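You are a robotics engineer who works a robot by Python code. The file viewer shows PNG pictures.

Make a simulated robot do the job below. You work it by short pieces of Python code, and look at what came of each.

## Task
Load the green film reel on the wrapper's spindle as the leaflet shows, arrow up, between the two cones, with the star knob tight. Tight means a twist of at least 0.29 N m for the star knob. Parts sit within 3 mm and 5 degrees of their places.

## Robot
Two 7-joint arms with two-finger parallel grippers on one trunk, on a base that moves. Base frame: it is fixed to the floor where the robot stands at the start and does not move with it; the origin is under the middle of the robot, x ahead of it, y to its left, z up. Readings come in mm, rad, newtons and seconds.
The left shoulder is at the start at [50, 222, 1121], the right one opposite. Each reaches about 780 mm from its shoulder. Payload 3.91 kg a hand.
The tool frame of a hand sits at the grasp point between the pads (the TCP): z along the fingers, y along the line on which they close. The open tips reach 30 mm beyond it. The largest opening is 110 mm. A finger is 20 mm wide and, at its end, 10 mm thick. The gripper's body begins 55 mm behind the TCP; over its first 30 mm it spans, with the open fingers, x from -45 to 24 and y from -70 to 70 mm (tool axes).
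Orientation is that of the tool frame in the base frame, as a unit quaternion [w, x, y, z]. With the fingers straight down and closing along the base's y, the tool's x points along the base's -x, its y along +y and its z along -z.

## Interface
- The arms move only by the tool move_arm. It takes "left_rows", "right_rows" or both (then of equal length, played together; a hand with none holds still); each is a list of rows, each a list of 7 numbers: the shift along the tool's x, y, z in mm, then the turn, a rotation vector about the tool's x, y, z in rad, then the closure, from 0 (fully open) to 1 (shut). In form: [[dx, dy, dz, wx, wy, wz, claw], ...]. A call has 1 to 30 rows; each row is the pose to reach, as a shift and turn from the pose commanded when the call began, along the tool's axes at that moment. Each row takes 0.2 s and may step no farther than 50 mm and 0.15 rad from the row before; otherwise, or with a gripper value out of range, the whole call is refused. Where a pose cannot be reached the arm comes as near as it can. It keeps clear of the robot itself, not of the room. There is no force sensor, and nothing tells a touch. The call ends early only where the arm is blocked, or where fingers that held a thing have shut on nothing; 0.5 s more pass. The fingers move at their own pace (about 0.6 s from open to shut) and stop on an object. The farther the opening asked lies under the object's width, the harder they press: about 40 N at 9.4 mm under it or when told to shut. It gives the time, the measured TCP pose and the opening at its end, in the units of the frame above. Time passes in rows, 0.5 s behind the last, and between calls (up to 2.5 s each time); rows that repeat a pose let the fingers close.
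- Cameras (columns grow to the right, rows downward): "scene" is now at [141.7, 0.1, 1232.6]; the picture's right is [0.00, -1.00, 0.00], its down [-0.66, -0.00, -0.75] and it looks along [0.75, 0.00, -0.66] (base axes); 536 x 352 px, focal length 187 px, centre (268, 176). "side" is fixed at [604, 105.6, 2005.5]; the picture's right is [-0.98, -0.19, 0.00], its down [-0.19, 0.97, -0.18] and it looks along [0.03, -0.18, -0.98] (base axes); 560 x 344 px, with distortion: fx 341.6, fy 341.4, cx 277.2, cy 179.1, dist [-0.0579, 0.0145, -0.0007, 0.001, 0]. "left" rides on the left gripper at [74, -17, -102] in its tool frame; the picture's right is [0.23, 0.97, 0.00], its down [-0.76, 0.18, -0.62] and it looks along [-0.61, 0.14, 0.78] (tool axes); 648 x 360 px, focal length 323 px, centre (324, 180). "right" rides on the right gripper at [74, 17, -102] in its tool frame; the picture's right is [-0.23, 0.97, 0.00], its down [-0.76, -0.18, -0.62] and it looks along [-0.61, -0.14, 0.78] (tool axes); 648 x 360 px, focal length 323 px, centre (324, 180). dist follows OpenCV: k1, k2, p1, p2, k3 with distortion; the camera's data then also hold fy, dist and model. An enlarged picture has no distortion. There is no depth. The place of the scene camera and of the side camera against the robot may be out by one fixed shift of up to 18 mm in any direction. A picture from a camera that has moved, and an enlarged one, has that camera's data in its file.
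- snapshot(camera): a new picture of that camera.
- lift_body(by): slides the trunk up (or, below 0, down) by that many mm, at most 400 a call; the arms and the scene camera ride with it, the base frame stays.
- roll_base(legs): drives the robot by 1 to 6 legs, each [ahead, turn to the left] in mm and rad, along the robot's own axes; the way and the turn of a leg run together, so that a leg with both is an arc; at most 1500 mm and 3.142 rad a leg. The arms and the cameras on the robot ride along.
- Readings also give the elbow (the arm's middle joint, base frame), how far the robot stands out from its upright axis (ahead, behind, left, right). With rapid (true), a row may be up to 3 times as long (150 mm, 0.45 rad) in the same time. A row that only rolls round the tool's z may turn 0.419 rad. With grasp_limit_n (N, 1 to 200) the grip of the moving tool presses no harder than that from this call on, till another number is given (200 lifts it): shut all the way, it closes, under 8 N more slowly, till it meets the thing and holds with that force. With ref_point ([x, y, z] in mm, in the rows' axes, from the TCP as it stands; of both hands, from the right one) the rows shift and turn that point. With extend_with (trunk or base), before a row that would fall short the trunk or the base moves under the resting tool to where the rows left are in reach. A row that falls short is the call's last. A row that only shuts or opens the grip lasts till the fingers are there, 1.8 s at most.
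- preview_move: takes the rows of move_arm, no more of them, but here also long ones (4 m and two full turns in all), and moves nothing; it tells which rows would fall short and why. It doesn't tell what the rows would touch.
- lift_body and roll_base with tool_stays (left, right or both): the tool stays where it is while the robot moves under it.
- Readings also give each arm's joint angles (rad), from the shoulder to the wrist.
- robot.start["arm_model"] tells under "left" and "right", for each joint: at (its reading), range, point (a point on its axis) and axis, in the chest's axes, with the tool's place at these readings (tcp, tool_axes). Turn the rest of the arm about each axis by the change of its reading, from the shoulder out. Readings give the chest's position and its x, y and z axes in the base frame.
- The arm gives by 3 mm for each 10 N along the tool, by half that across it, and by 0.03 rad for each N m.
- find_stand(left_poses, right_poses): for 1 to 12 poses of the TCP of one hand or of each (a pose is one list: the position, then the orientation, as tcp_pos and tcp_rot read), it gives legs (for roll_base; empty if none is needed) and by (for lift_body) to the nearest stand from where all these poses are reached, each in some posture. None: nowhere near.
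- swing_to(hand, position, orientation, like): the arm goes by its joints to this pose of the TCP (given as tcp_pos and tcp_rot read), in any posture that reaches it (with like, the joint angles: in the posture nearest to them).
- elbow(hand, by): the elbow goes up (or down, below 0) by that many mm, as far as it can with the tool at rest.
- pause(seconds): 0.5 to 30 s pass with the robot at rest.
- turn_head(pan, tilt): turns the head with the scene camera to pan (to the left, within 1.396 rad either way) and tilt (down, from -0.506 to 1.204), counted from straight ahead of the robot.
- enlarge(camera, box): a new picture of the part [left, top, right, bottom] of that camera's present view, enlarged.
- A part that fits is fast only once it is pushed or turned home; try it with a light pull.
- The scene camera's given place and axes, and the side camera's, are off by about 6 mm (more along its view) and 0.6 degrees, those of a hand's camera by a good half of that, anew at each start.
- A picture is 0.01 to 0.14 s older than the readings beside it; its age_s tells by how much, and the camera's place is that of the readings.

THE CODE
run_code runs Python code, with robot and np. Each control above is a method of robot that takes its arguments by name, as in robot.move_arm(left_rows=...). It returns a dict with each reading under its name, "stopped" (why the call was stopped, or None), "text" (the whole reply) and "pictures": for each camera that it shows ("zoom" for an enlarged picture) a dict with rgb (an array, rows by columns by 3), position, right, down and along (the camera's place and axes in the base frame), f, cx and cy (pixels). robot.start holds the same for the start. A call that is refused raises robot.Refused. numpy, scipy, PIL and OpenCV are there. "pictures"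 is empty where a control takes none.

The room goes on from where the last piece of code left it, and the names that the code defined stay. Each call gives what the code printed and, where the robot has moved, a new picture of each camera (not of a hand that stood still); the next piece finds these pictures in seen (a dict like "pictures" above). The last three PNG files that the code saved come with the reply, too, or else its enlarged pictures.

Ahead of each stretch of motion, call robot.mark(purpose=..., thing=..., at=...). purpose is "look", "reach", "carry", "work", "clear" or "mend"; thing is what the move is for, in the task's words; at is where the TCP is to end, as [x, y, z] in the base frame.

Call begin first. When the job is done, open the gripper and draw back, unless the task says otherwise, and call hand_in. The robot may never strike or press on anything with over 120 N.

Request:
begin()

```text
The code runs in /workdir/runs/start0.
clock: 0.0
left_tcp_pos: [338.1, 45.0, 1176.3]
left_tcp_rot: [0.0, 0.0, 1.0, -0.001]
left_finger_gap: 109.9
left_joint angles: [1.953, 0.333, -1.171, 1.696, -1.101, 2.011, -1.597]
left_elbow: [315.2, 305.9, 1238.5]
right_tcp_pos: [413.2, -308.3, 1291.4]
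right_tcp_rot: [0.001, 0.0, 1.0, -0.001]
right_finger_gap: 110.0
right_joint angles: [-0.407, 2.56, 0.782, 1.108, 2.37, -1.993, 0.314]
right_elbow: [163.2, -373.2, 1351.7]
trunk travel left (down, up): [-363.0, 119.0]
robot x, y, heading: [-2.6, -2.1, 0.0]
stands out: [458.0, 293.0, 367.0, 445.0]
chest position: [0.4, 0.1, 1121.1]
chest axes: [[1.0, 0.0, 0.0], [0.0, 1.0, 0.0], [0.0, 0.0, 1.0]]
head pan, tilt: [0.0, 0.726]
at 0 s; pictures: scene, right, left, side
```

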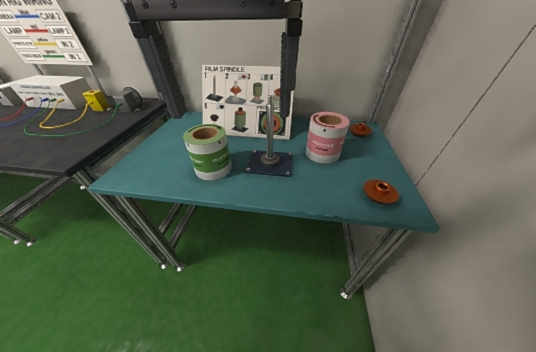

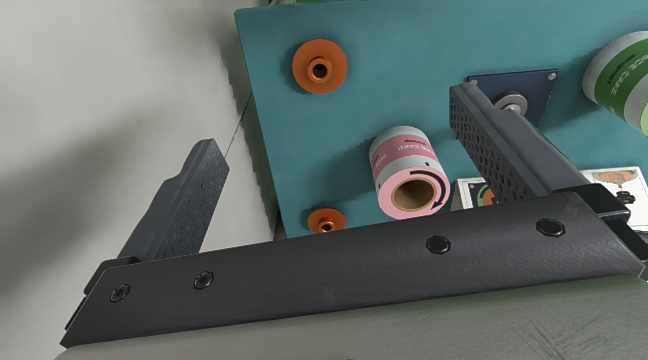

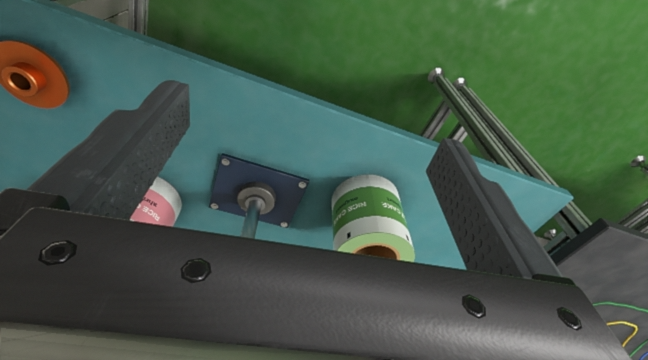

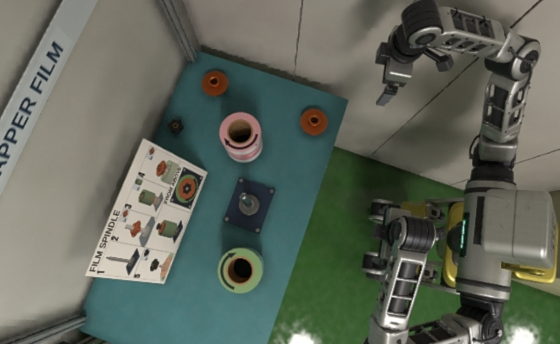

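```python
from PIL import Image
import json
print(robot.start.keys())
def save(p,name):
    Image.fromarray(np.asarray(p['rgb']).astype(np.uint8)).save(name)
r=robot.enlarge(camera='scene',box=[195,58,300,145]); print(r['text']); save(r['pictures']['zoom'],'a.png'); print({k:v for k,v in r['pictures']['zoom'].items() if k!='rgb'}, r['pictures']['zoom']['rgb'].shape)
r=robot.enlarge(camera='side',box=[80,130,220,290]); save(r['pictures']['zoom'],'b.png')
print(robot.start['arm_model'])
```

```text
dict_keys(['stopped', 'text', 'clock', 'left_tcp_pos', 'left_tcp_rot', 'left_finger_gap', 'left_joint angles', 'left_elbow', 'right_tcp_pos', 'right_tcp_rot', 'right_finger_gap', 'right_joint angles', 'right_elbow', 'trunk travel left (down, up)', 'robot x, y, heading', 'stands out', 'chest position', 'chest axes', 'head pan, tilt', 'pictures', 'arm_model'])
4.05 times; it has an f, cx and cy of its own
{'position': array([1.4170e+02, 1.0000e-01, 1.2326e+03]), 'right': array([ 8.e-04, -1.e+00,  0.e+00]), 'down': array([-6.645e-01, -5.000e-04, -7.473e-01]), 'along': array([ 7.473e-01,  6.000e-04, -6.645e-01]), 'f': 755.8, 'cx': 350.9, 'cy': 477.4, 'age_s': 0.014} (352, 536, 3)
{'left': {'at': [1.9539, 0.33388, -1.17094, 1.69576, -1.102, 2.00992, -1.59767], 'range': [[-1.15192, 2.96706], [-0.40143, 2.56563], [-2.56563, 2.56563], [0.03491, 2.51327], [-2.86234, 2.86234], [-2.00713, 2.00713], [-3.00197, 3.00197]], 'point': [[50.0, 157.8, 0.0], [50.0, 222.2, 0.0], [128.2, 251.5, 31.5], [313.5, 302.4, 114.6], [333.4, 223.4, 162.0], [338.2, 46.3, 245.5], [338.2, 46.2, 190.5]], 'axis': [[0.0, -1.0, 0.0], [-0.3738, 0.0, 0.9275], [-0.8763, -0.3277, -0.3531], [0.4626, -0.3678, -0.8066], [-0.0242, 0.9043, -0.4262], [0.9996, 0.0271, 0.0008], [-0.0009, 0.0011, 1.0]], 'slides': [False, False,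 False, False, False, False, False], 'tcp': [338.3, 46.1, 55.5], 'tool_axes': [[-1.0, -0.0003, -0.0009], [-0.0003, 1.0, -0.0011], [0.0009, -0.0011, -1.0]]}, 'right': {'at': [-0.40596, 2.55987, 0.78138, 1.10898, 2.36981, -1.99299, 0.31433], 'range': [[-1.15192, 2.96706], [-0.40143, 2.56563], [-2.56563, 2.56563], [0.03491, 2.51327], [-2.86234, 2.86234], [-2.00713, 2.00713], [-3.00197, 3.00197]], 'point': [[50.0, -157.8, 0.0], [50.0, -222.2, 0.0], [79.5, -271.3, 68.5], [164.3, -374.0, 229.9], [243.0, -363.1, 280.7], [412.9, -307.9, 360.9], [412.9, -307.9, 305.9]], 'axis': [[0.0, -1.0, 0.0], [-0.9187, 0.0, 0.3949], [0.3299, -0.5495, 0.7676], [-0.4929, 0.5932, 0.6365], [0.8678, 0.2819, 0.4092], [0.3091, -0.951, -0.0002], [-0.0007, 0.0, -1.0]], 'slides': [False, False, False, False, False, False, False], 'tcp': [412.8, -307.9, 170.9], 'tool_axes': [[-1.0, 0.0, 0.0007], [0.0, 1.0, 0.0], [-0.0007, 0.0, -1.0]]}}
at 0 s; pictures: a.png, b.png
```

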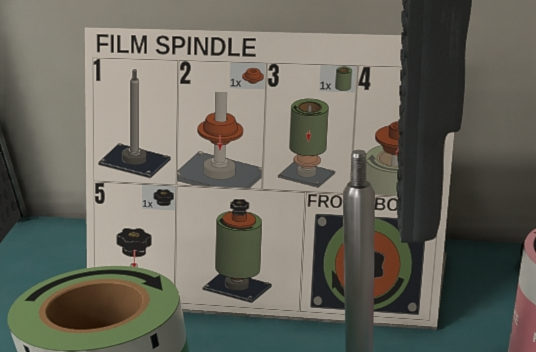

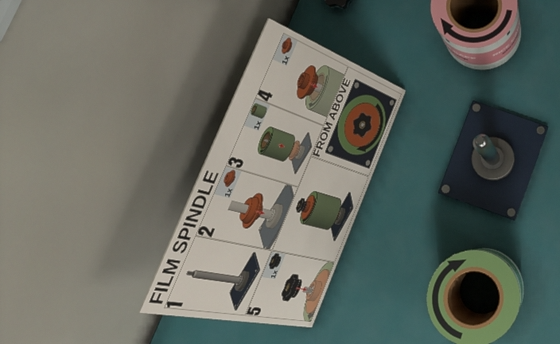

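```python
def zoom(cam,box,name=None,scale=2,rot=0):
    p=robot.enlarge(camera=cam,box=box)['pictures']['zoom']
    if name:
        im=Image.fromarray(np.asarray(p['rgb']).astype(np.uint8))
        im=im.resize((im.width*scale,im.height*scale),Image.LANCZOS)
        if rot: im=im.rotate(rot,expand=True,resample=Image.BICUBIC)
        im.save(name)
    return p
p=zoom('scene',[220,68,282,110],'a.png')
p=zoom('side',[130,135,205,195],'b.png',rot=-70)
p=zoom('side',[110,180,185,250],'c.png',rot=-70)
```

```text
at 0 s; pictures: a.png, b.png, c.png
```

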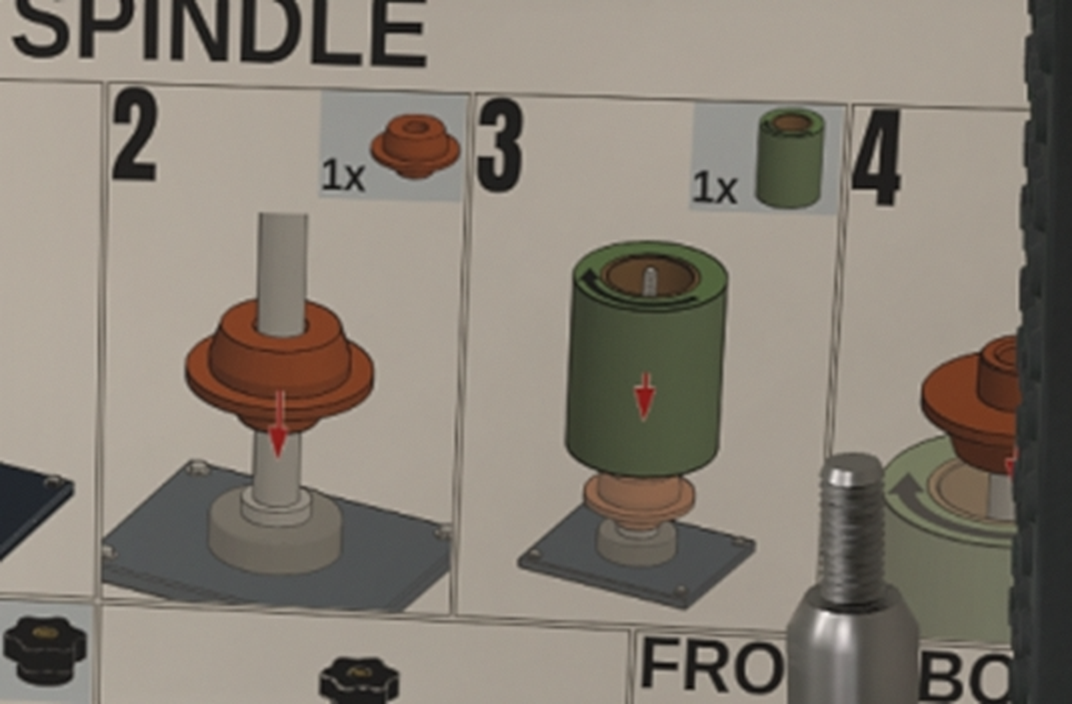

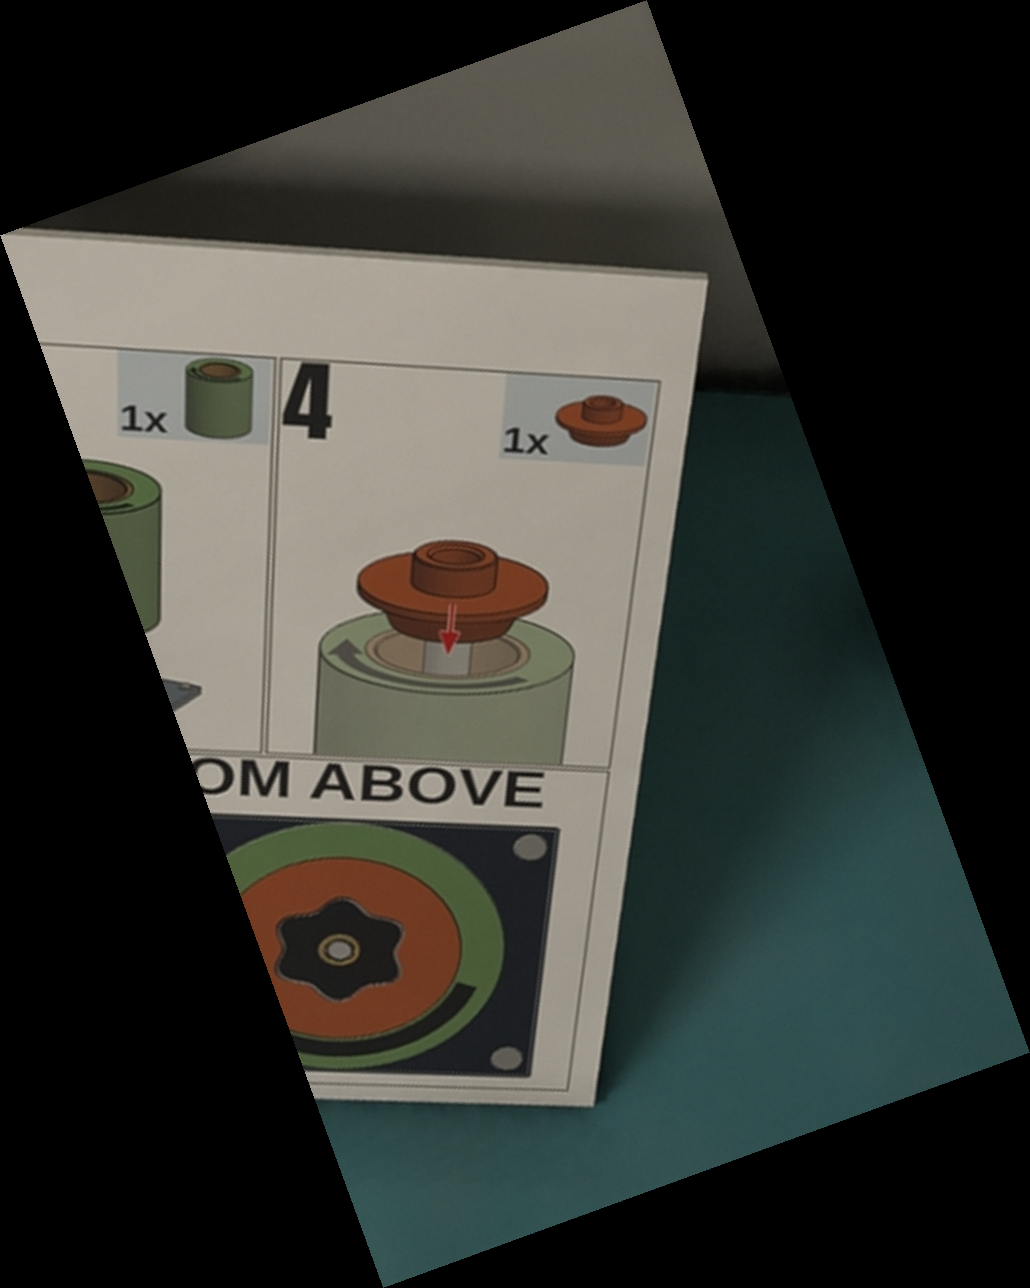

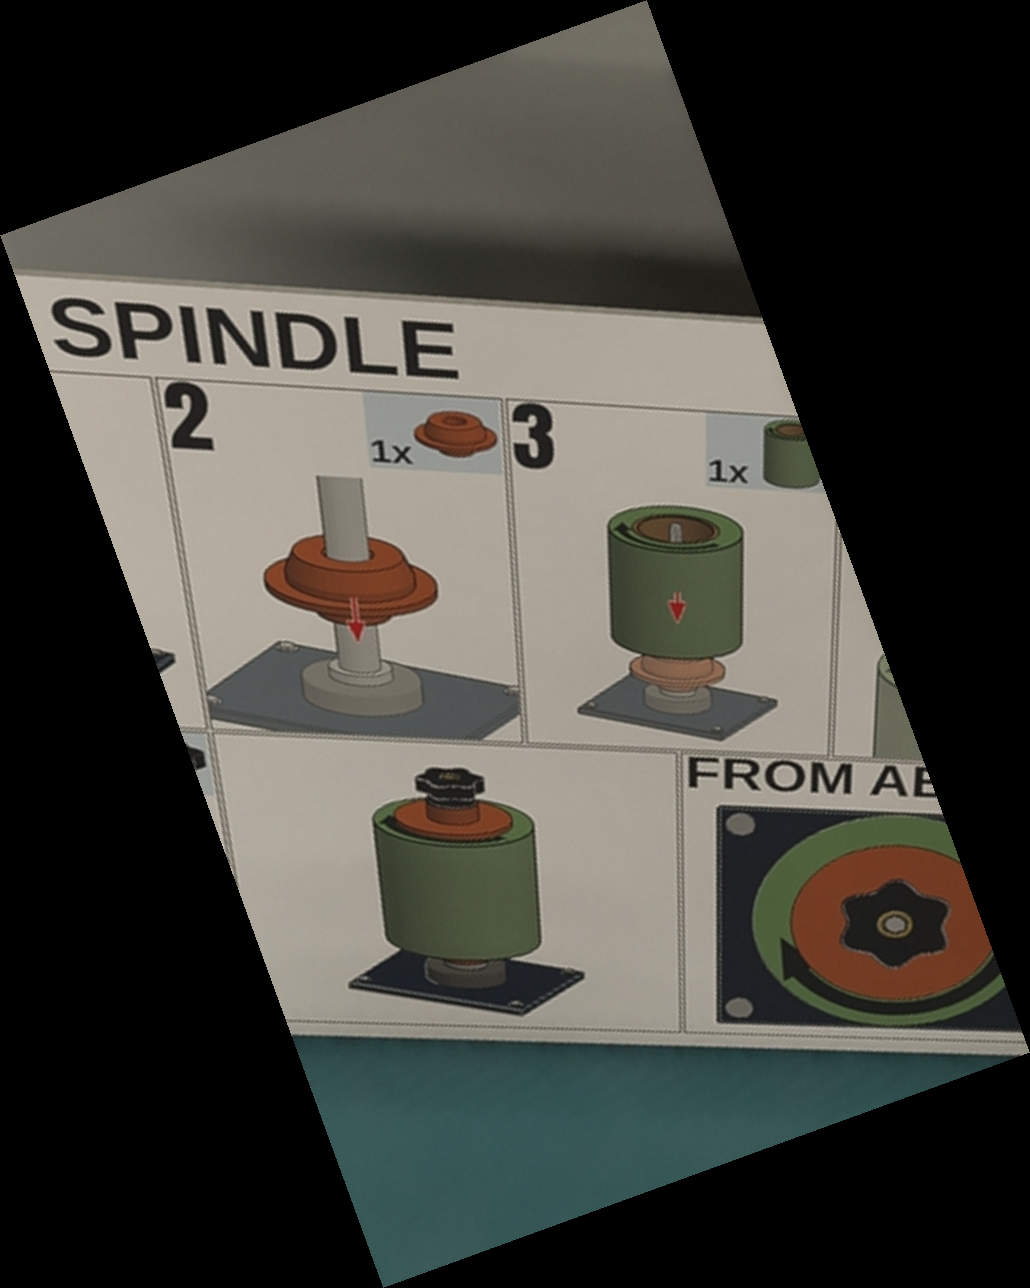

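```python
p=zoom('scene',[352,168,412,212],'a.png')
p=zoom('scene',[300,100,390,170],'b.png')
p=zoom('side',[150,55,260,145],'c.png')
```

```text
at 0 s; pictures: a.png, b.png, c.png
```

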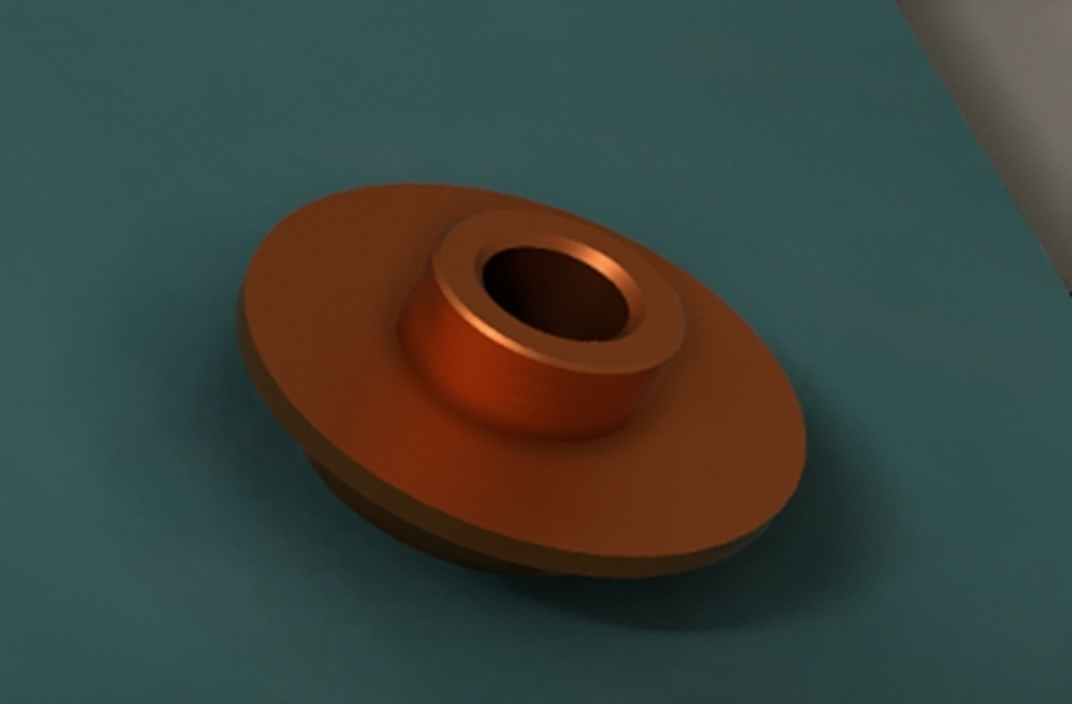

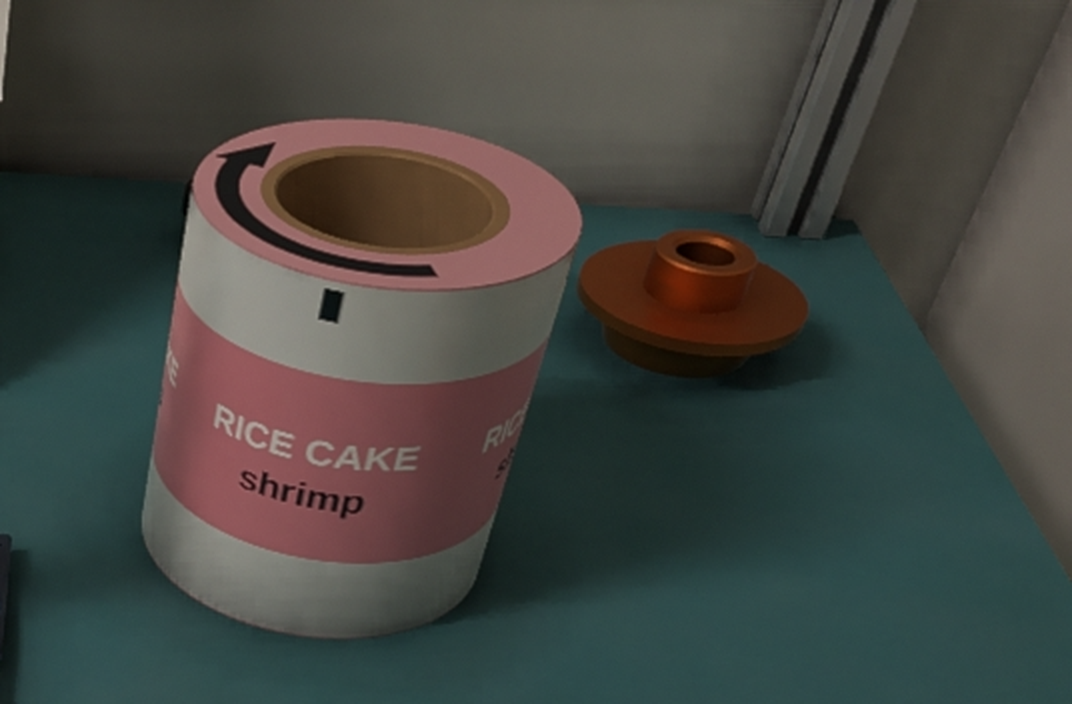

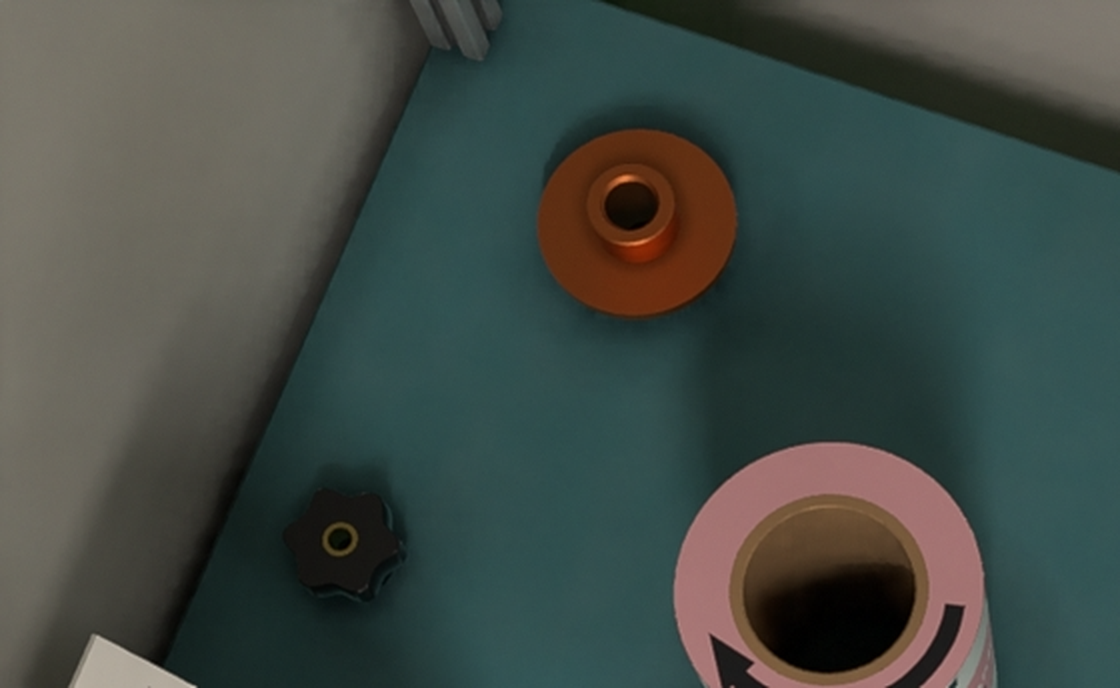

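```python
p=zoom('right',[270,30,370,105],'a.png')
p=zoom('right',[280,190,380,250],'b.png')
p=zoom('scene',[175,85,305,190],'c.png')
```

```text
at 0 s; pictures: a.png, b.png, c.png
```

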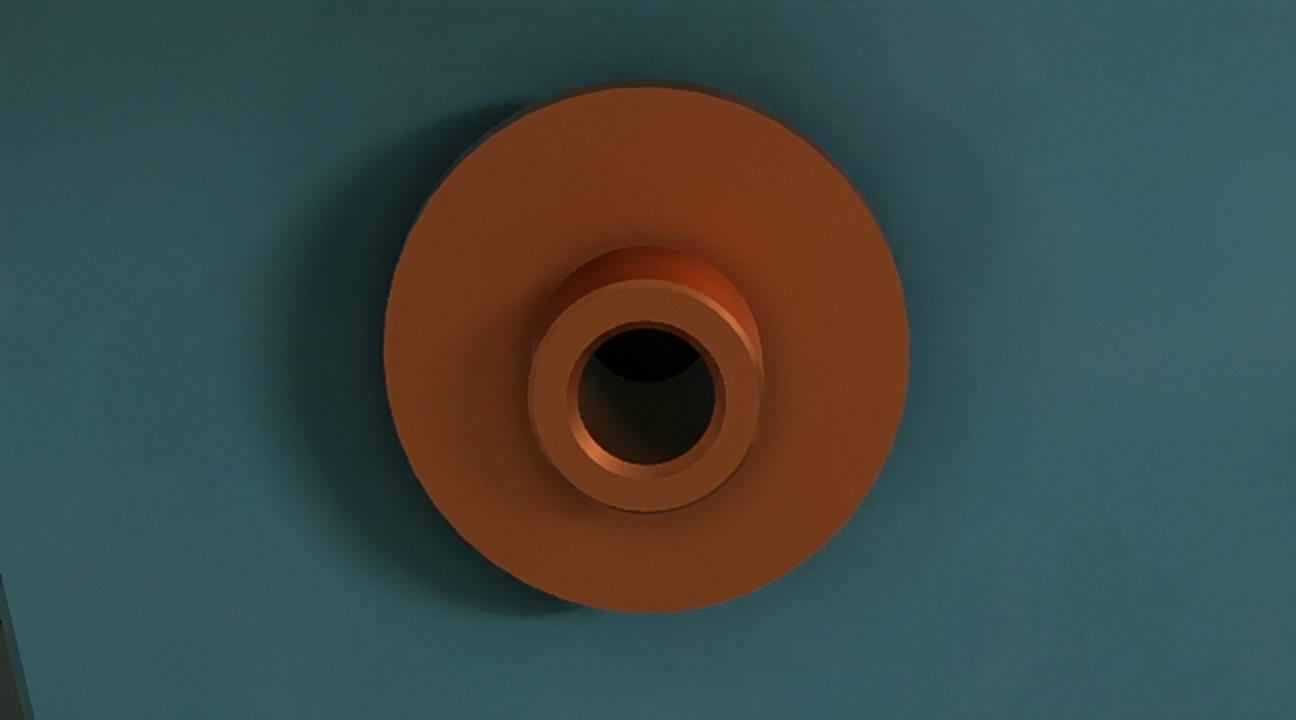

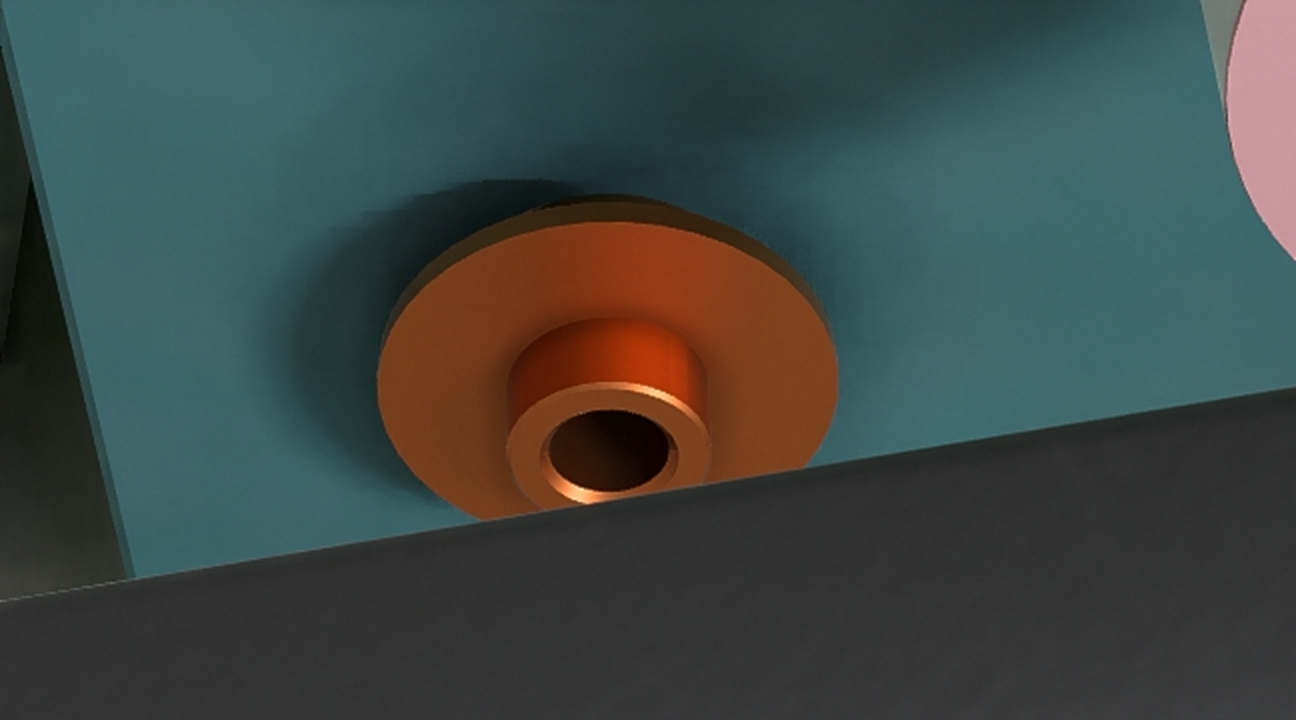

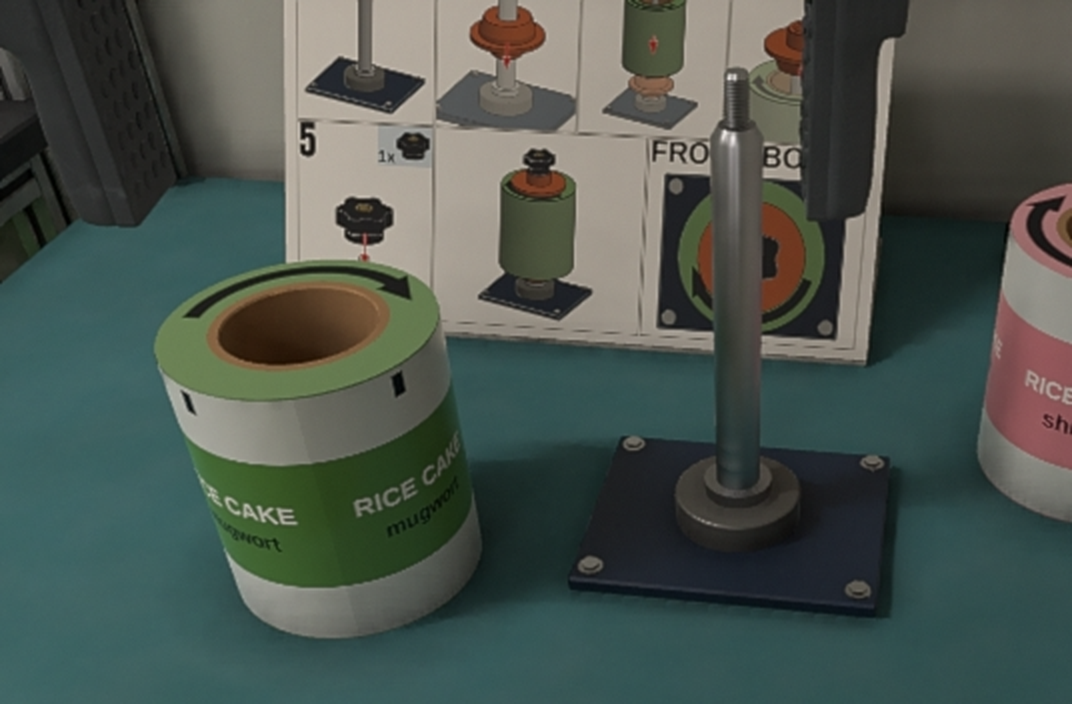

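```python
import cv2, pickle
from scipy.spatial.transform import Rotation as Rot
from scipy.optimize import least_squares
from scipy import ndimage as ndi
np.set_printoptions(precision=3,suppress=True,linewidth=160)
for k,p in robot.start['pictures'].items():
    print(k,{a:b for a,b in p.items() if a!='rgb'})
Z={}
Z['sc_plate']=zoom('scene',[235,140,305,186],'a.png')
Z['sd_plate']=zoom('side',[205,170,298,238],'b.png')
Z['l_plate']=zoom('left',[195,145,325,240],'c.png')
for k,p in Z.items():
    print(k,{a:b for a,b in p.items() if a!='rgb'})
```

```text
scene {'position': array([ 141.7,    0.1, 1232.6]), 'right': array([ 0.001, -1.   ,  0.   ]), 'down': array([-0.664, -0.001, -0.747]), 'along': array([ 0.747,  0.001, -0.664]), 'f': 186.8, 'cx': 268.0, 'cy': 176.0, 'age_s': 0.014}
right {'position': array([ 339.9, -289.8, 1394.2]), 'right': array([0.227, 0.974, 0.001]), 'down': array([ 0.761, -0.178,  0.624]), 'along': array([ 0.608, -0.141, -0.781]), 'f': 323.3, 'cx': 324.0, 'cy': 180.0, 'age_s': 0.028}
left {'position': array([ 264.3,   27.9, 1279. ]), 'right': array([-0.227,  0.974, -0.001]), 'down': array([0.761, 0.178, 0.623]), 'along': array([ 0.607,  0.141, -0.782]), 'f': 323.3, 'cx': 324.0, 'cy': 180.0, 'age_s': 0.047}
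side {'position': array([ 604. ,  105.6, 2005.5]), 'right': array([-0.982, -0.192,  0.   ]), 'down': array([-0.189,  0.965, -0.181]), 'along': array([ 0.035, -0.177, -0.984]), 'f': 341.6, 'cx': 277.2, 'cy': 179.1, 'fy': 341.4, 'dist': array([-0.058,  0.015, -0.001,  0.001,  0.   ]), 'model': 'radial', 'age_s': 0.1}
sc_plate {'position': array([ 141.7,    0.1, 1232.6]), 'right': array([ 0.001, -1.   ,  0.   ]), 'down': array([-0.664, -0.001, -0.747]), 'along': array([ 0.747,  0.001, -0.664]), 'f': 1429.5, 'cx': 252.7, 'cy': 275.5, 'age_s': 0.014}
sd_plate {'position': array([ 604. ,  105.6, 2005.5]), 'right': array([-0.982, -0.192,  0.   ]), 'down': array([-0.189,  0.965, -0.181]), 'along': array([ 0.035, -0.177, -0.984]), 'f': 1715.9, 'cx': 409.9, 'cy': 45.9, 'age_s': 0.1}
l_plate {'position': array([ 264.3,   27.9, 1279. ]), 'right': array([-0.227,  0.974, -0.001]), 'down': array([0.761, 0.178, 0.623]), 'along': array([ 0.607,  0.141, -0.782]), 'f': 1225.3, 'cx': 566.5, 'cy': 132.6, 'age_s': 0.047}
at 0 s; pictures: a.png, b.png, c.png
```

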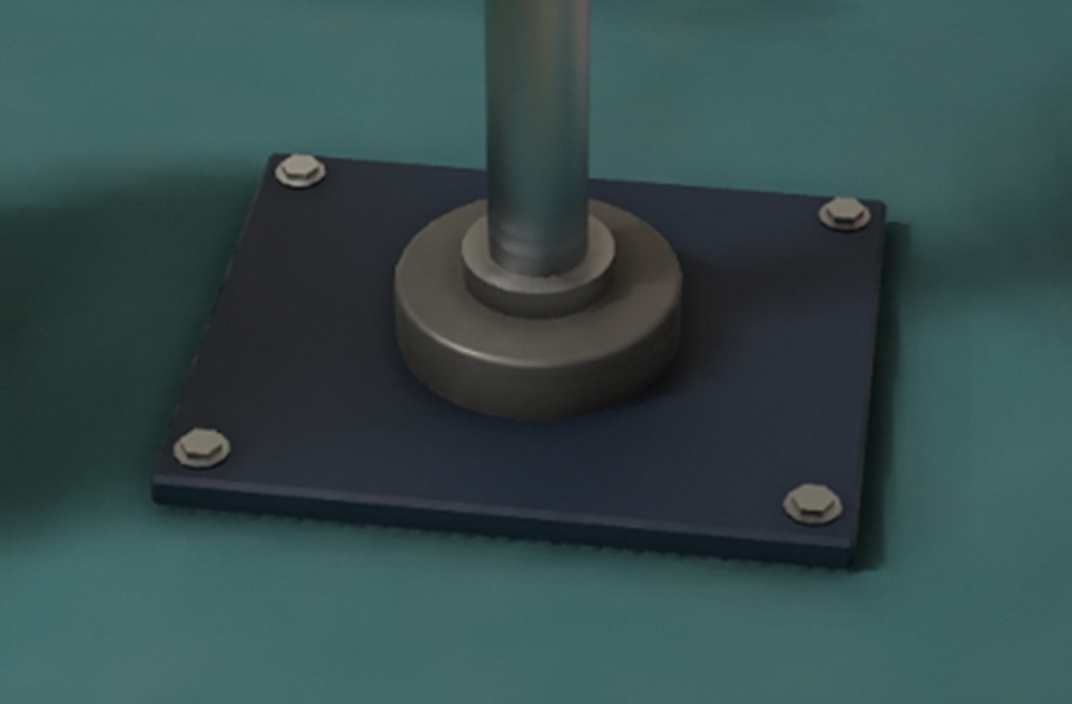

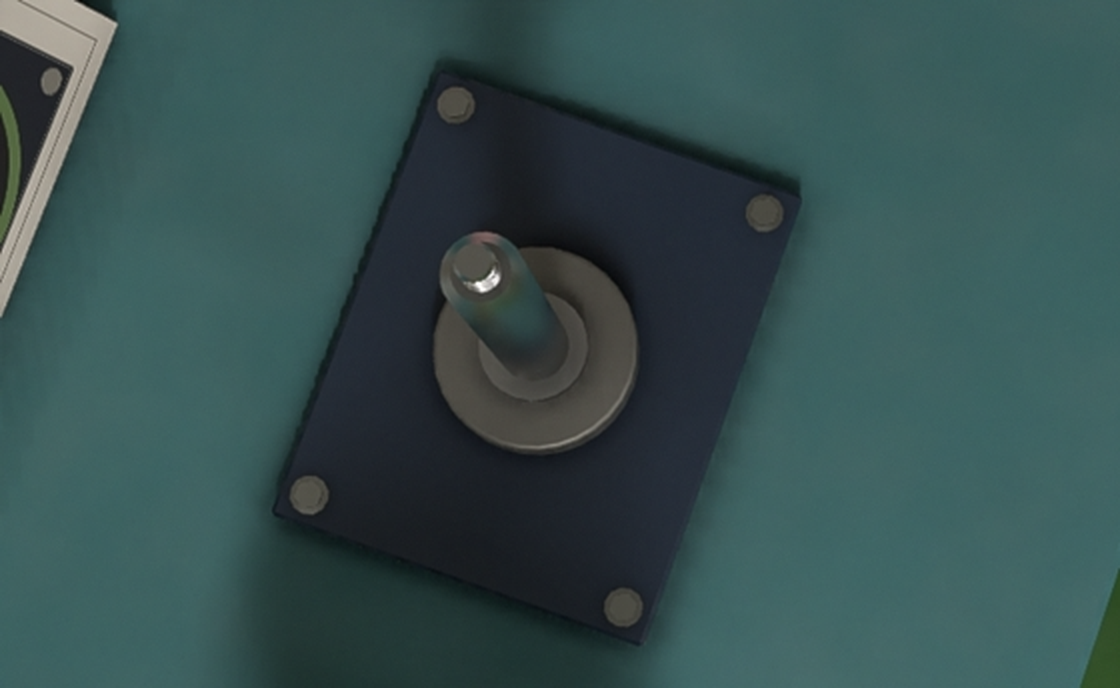

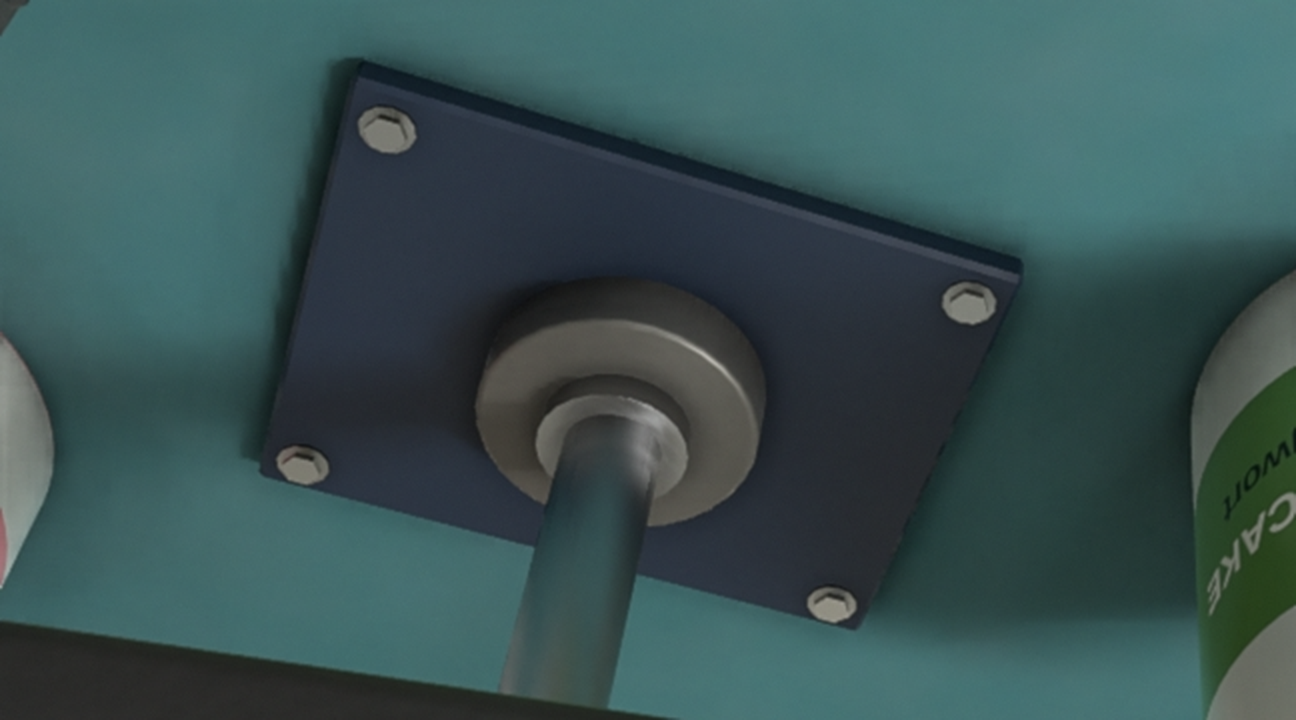

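```python
Z['r_plate']=zoom('right',[455,62,570,132],'a.png')
Z['r_pink']=zoom('right',[340,145,480,225],'b.png')
Z['l_cone1']=zoom('left',[0,35,120,115],'c.png')
```

```text
at 0 s; pictures: a.png, b.png, c.png
```

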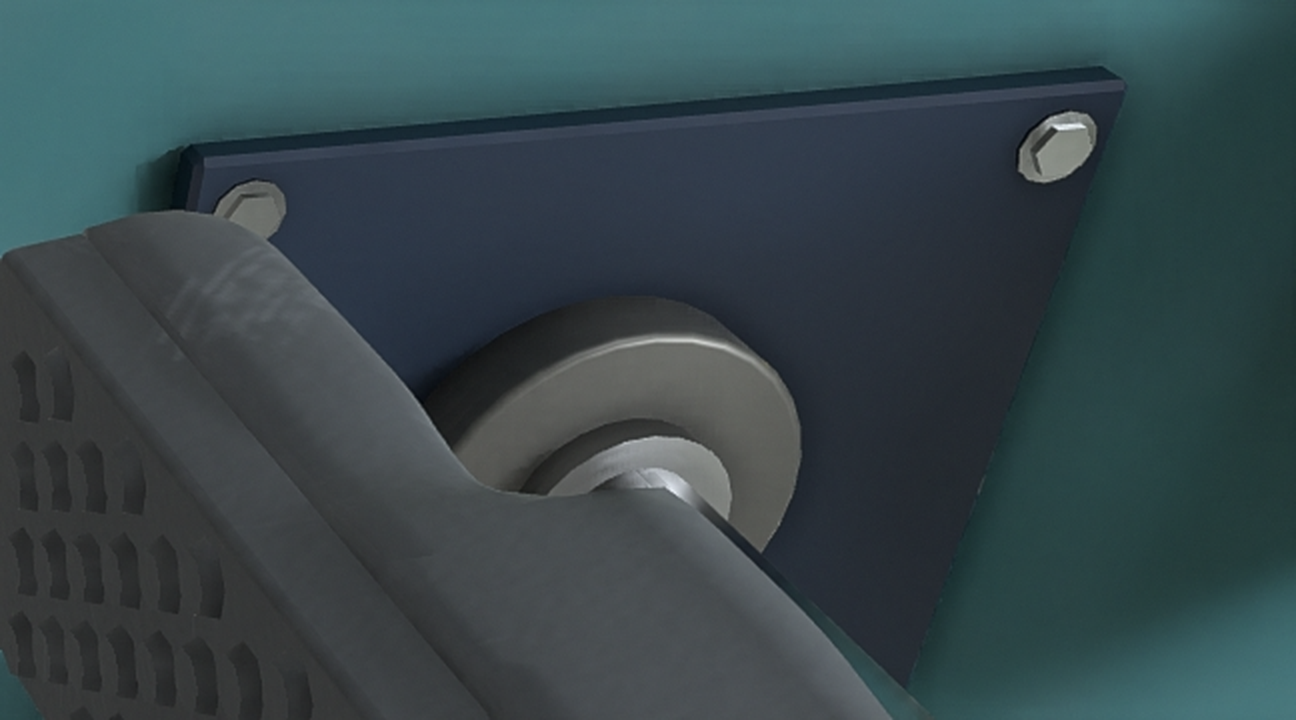

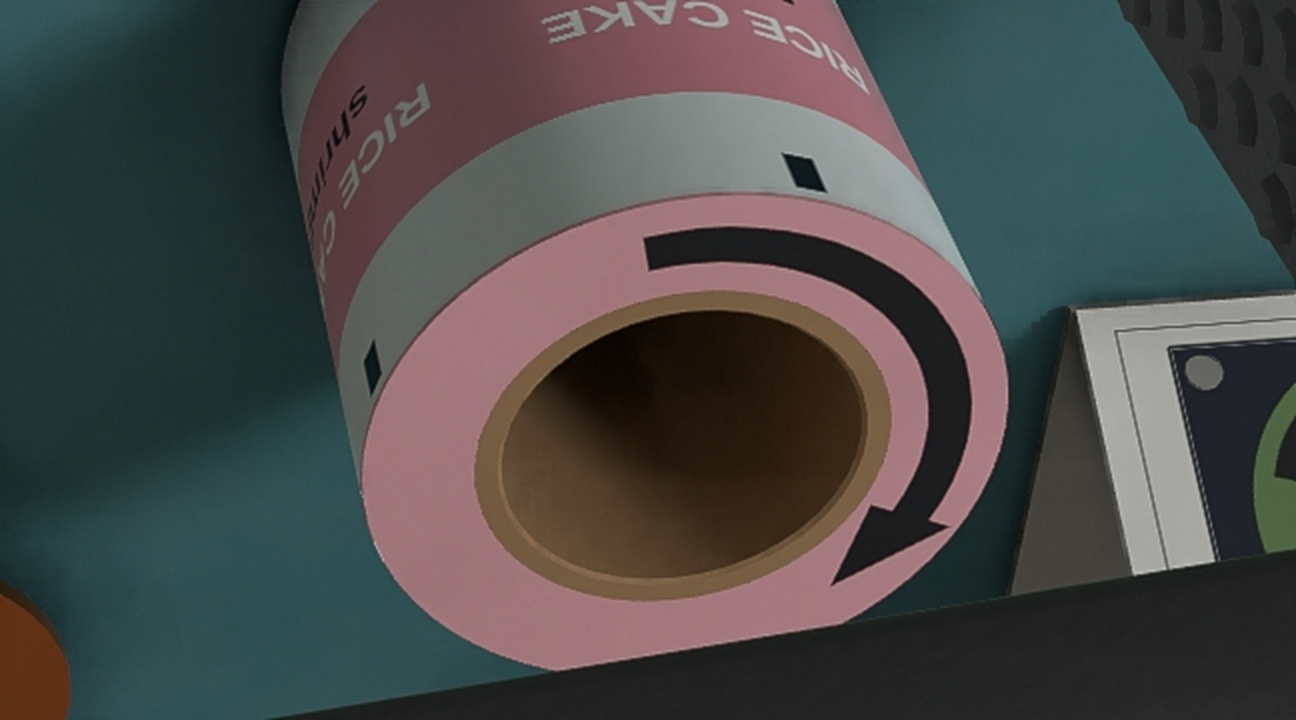

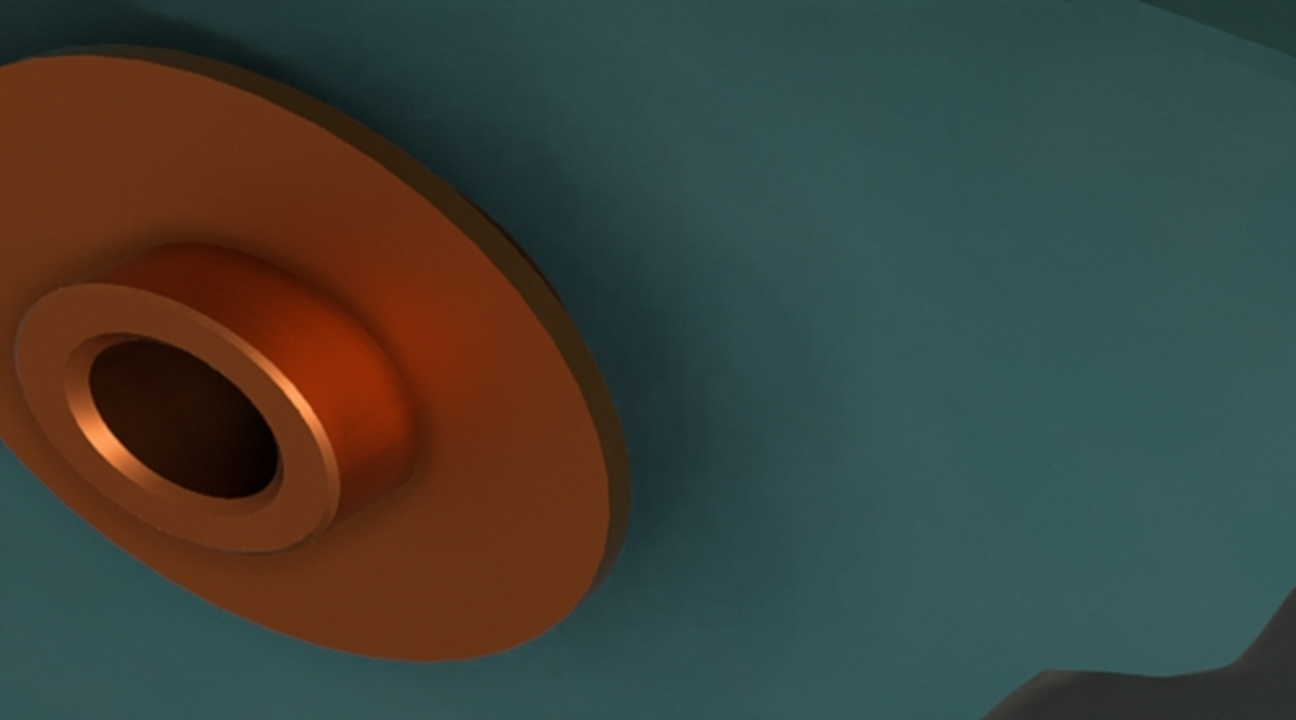

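```python
Z['sc_tip']=zoom('scene',[250,90,292,118],'a.png')
Z['sd_green']=zoom('side',[198,242,288,300],'b.png')
Z['sd_knob']=zoom('side',[150,110,204,144],'c.png')
Z['sd_pink']=zoom('side',[198,108,288,166])
Z['sd_cone1']=zoom('side',[284,102,344,140])
Z['sd_cone2']=zoom('side',[185,64,245,102])
Z['sc_cone1']=zoom('scene',[352,168,412,212])
Z['sc_cone2']=zoom('scene',[340,115,385,145])
Z['sc_pink']=zoom('scene',[290,107,370,167])
Z['sc_green']=zoom('scene',[165,120,255,184])
Z['r_cone1']=zoom('right',[270,30,370,105])
Z['r_cone2']=zoom('right',[280,190,380,250])
Z['l_green']=zoom('left',[290,168,460,268])
```

```text
at 0 s; pictures: a.png, b.png, c.png
```

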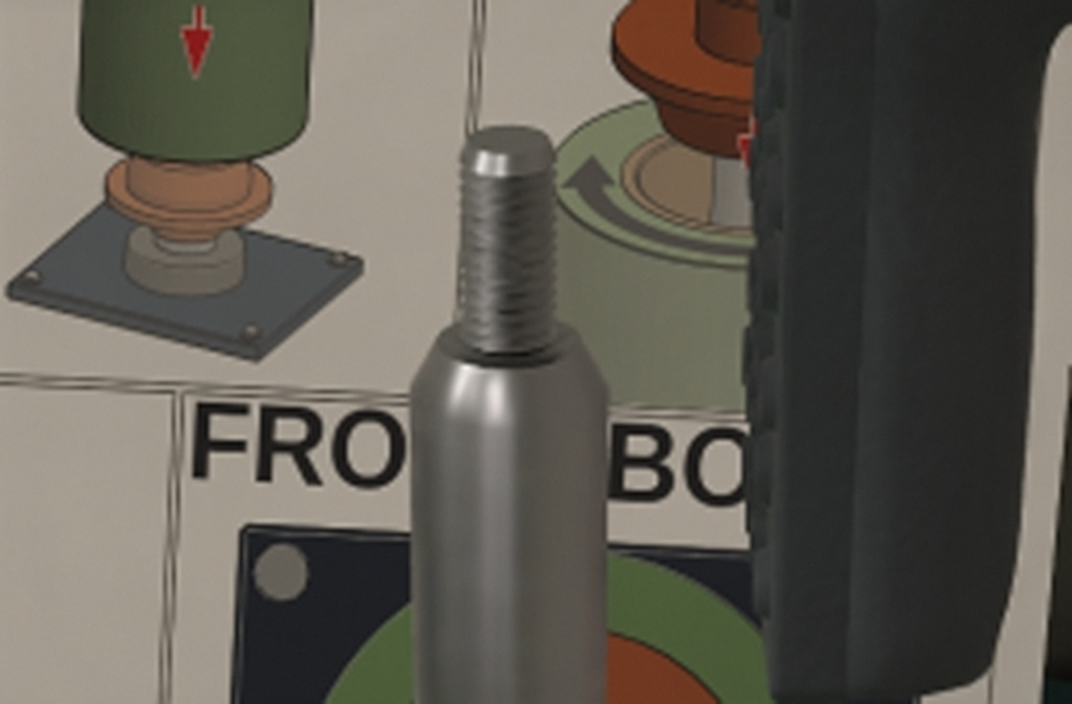

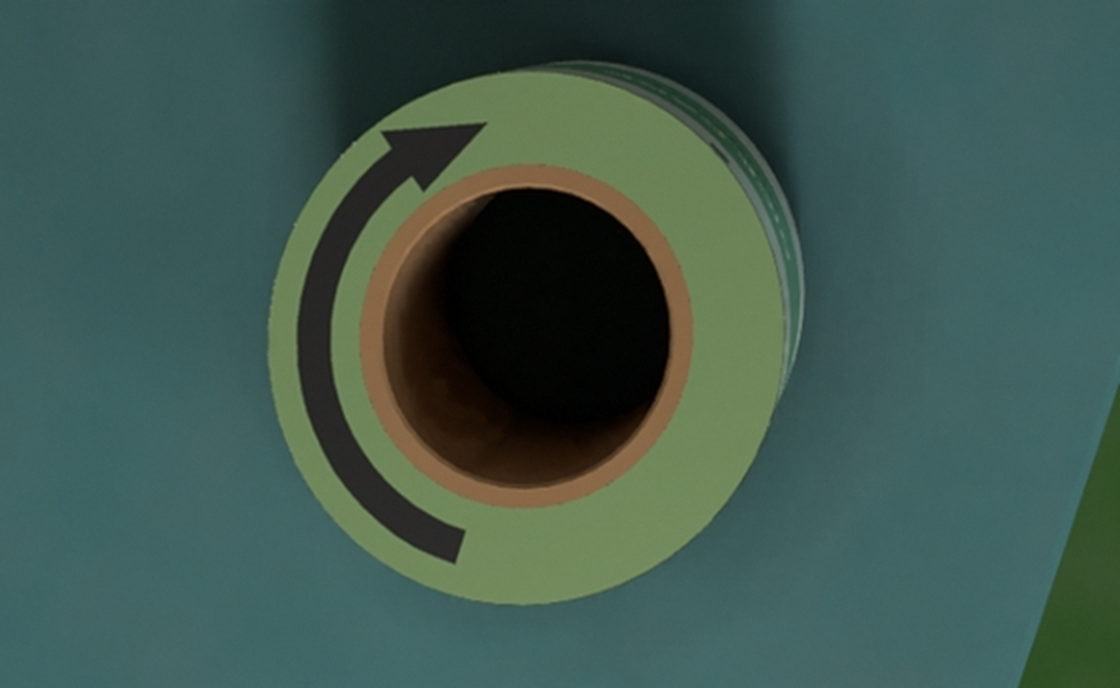

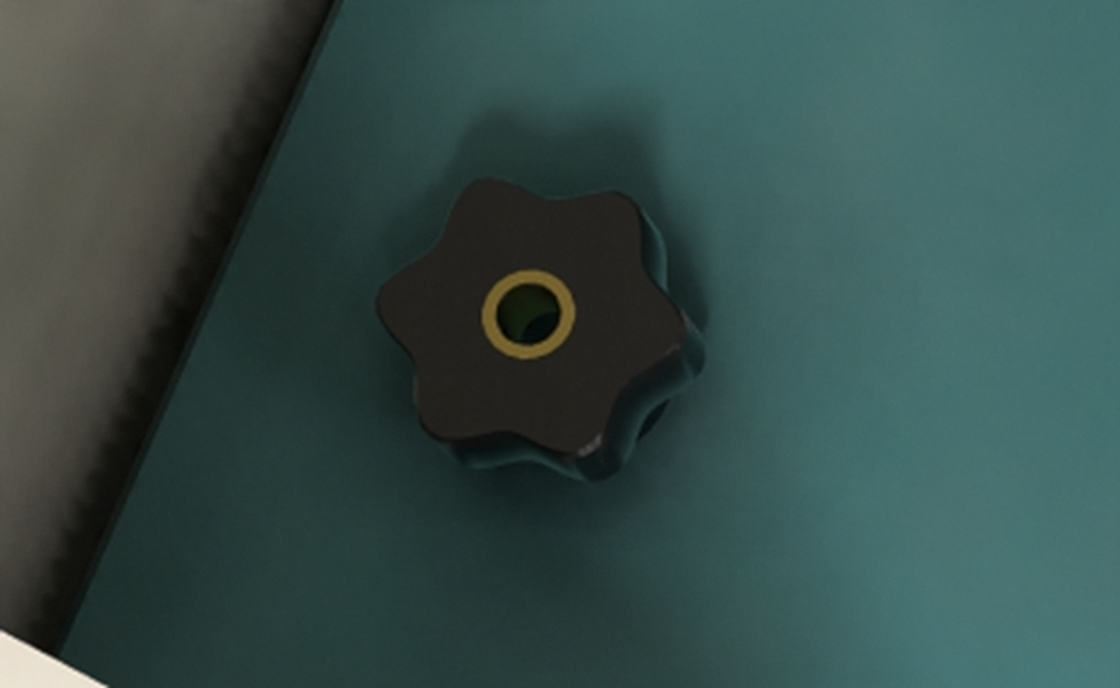

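```python
def show(p,name,scale=2):
    im=Image.fromarray(np.asarray(p['rgb']).astype(np.uint8))
    im=im.resize((im.width*scale,im.height*scale),Image.LANCZOS); im.save(name)
def camR(p):
    M=np.array([p['right'],p['down'],p['along']],float).T
    U,_,Vt=np.linalg.svd(M); return U@Vt
def ray0(p,u,v):
    d=camR(p)@np.array([(u-p['cx'])/p['f'],(v-p['cy'])/p['f'],1]); return np.array(p['position'],float),d/np.linalg.norm(d)
def tri(rays):
    A=np.zeros((3,3));b=np.zeros(3)
    for o,d in rays:
        M=np.eye(3)-np.outer(d,d);A+=M;b+=M@o
    X=np.linalg.solve(A,b)
    return X,np.array([np.linalg.norm(np.cross(X-o,d)) for o,d in rays])
obs={
'bNR':[('sc_plate',813,498),('sd_plate',763,212),('l_plate',385,135),('r_plate',256,220)],
'bNL':[('sc_plate',201,442),('sd_plate',622,606),('l_plate',969,308),('r_plate',1063,152)],
'bFR':[('sc_plate',845,208),('sd_plate',454,103),('l_plate',300,470)],
'bFL':[('sc_plate',300,165),('sd_plate',308,494),('l_plate',831,610)],
'tip':[('sc_tip',509,141),('sd_plate',474,261)],
'c1':[('sc_cone1',558,287),('r_cone1',646,399),('l_cone1',174,423)],
'c2':[('r_cone2',609,456)],
}
for k,o in obs.items():
    if len(o)>1: print(k,*tri([ray0(Z[n],u/2,v/2) for n,u,v in o]))
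def montage(ps,name):
    ims=[Image.fromarray(np.asarray(p['rgb']).astype(np.uint8)) for p in ps]
show(Z['sd_cone1'],'a.png');show(Z['sd_cone2'],'b.png');show(Z['sc_cone2'],'c.png')
```

```text
bNR [649.89  -68.023 792.199] [5.445 8.551 5.67  9.219]
bNL [672.233  78.872 790.159] [6.511 7.536 3.804 9.393]
bFR [774.34  -88.734 788.02 ] [4.416 4.11  4.983]
bFL [796.142  59.956 787.397] [4.772 2.361 4.175]
tip [ 725.128   -3.689 1038.782] [1.577 1.577]
c1 [ 531.725 -341.477  845.73 ] [2.891 1.801 3.944]
at 0 s; pictures: a.png, b.png, c.png
```

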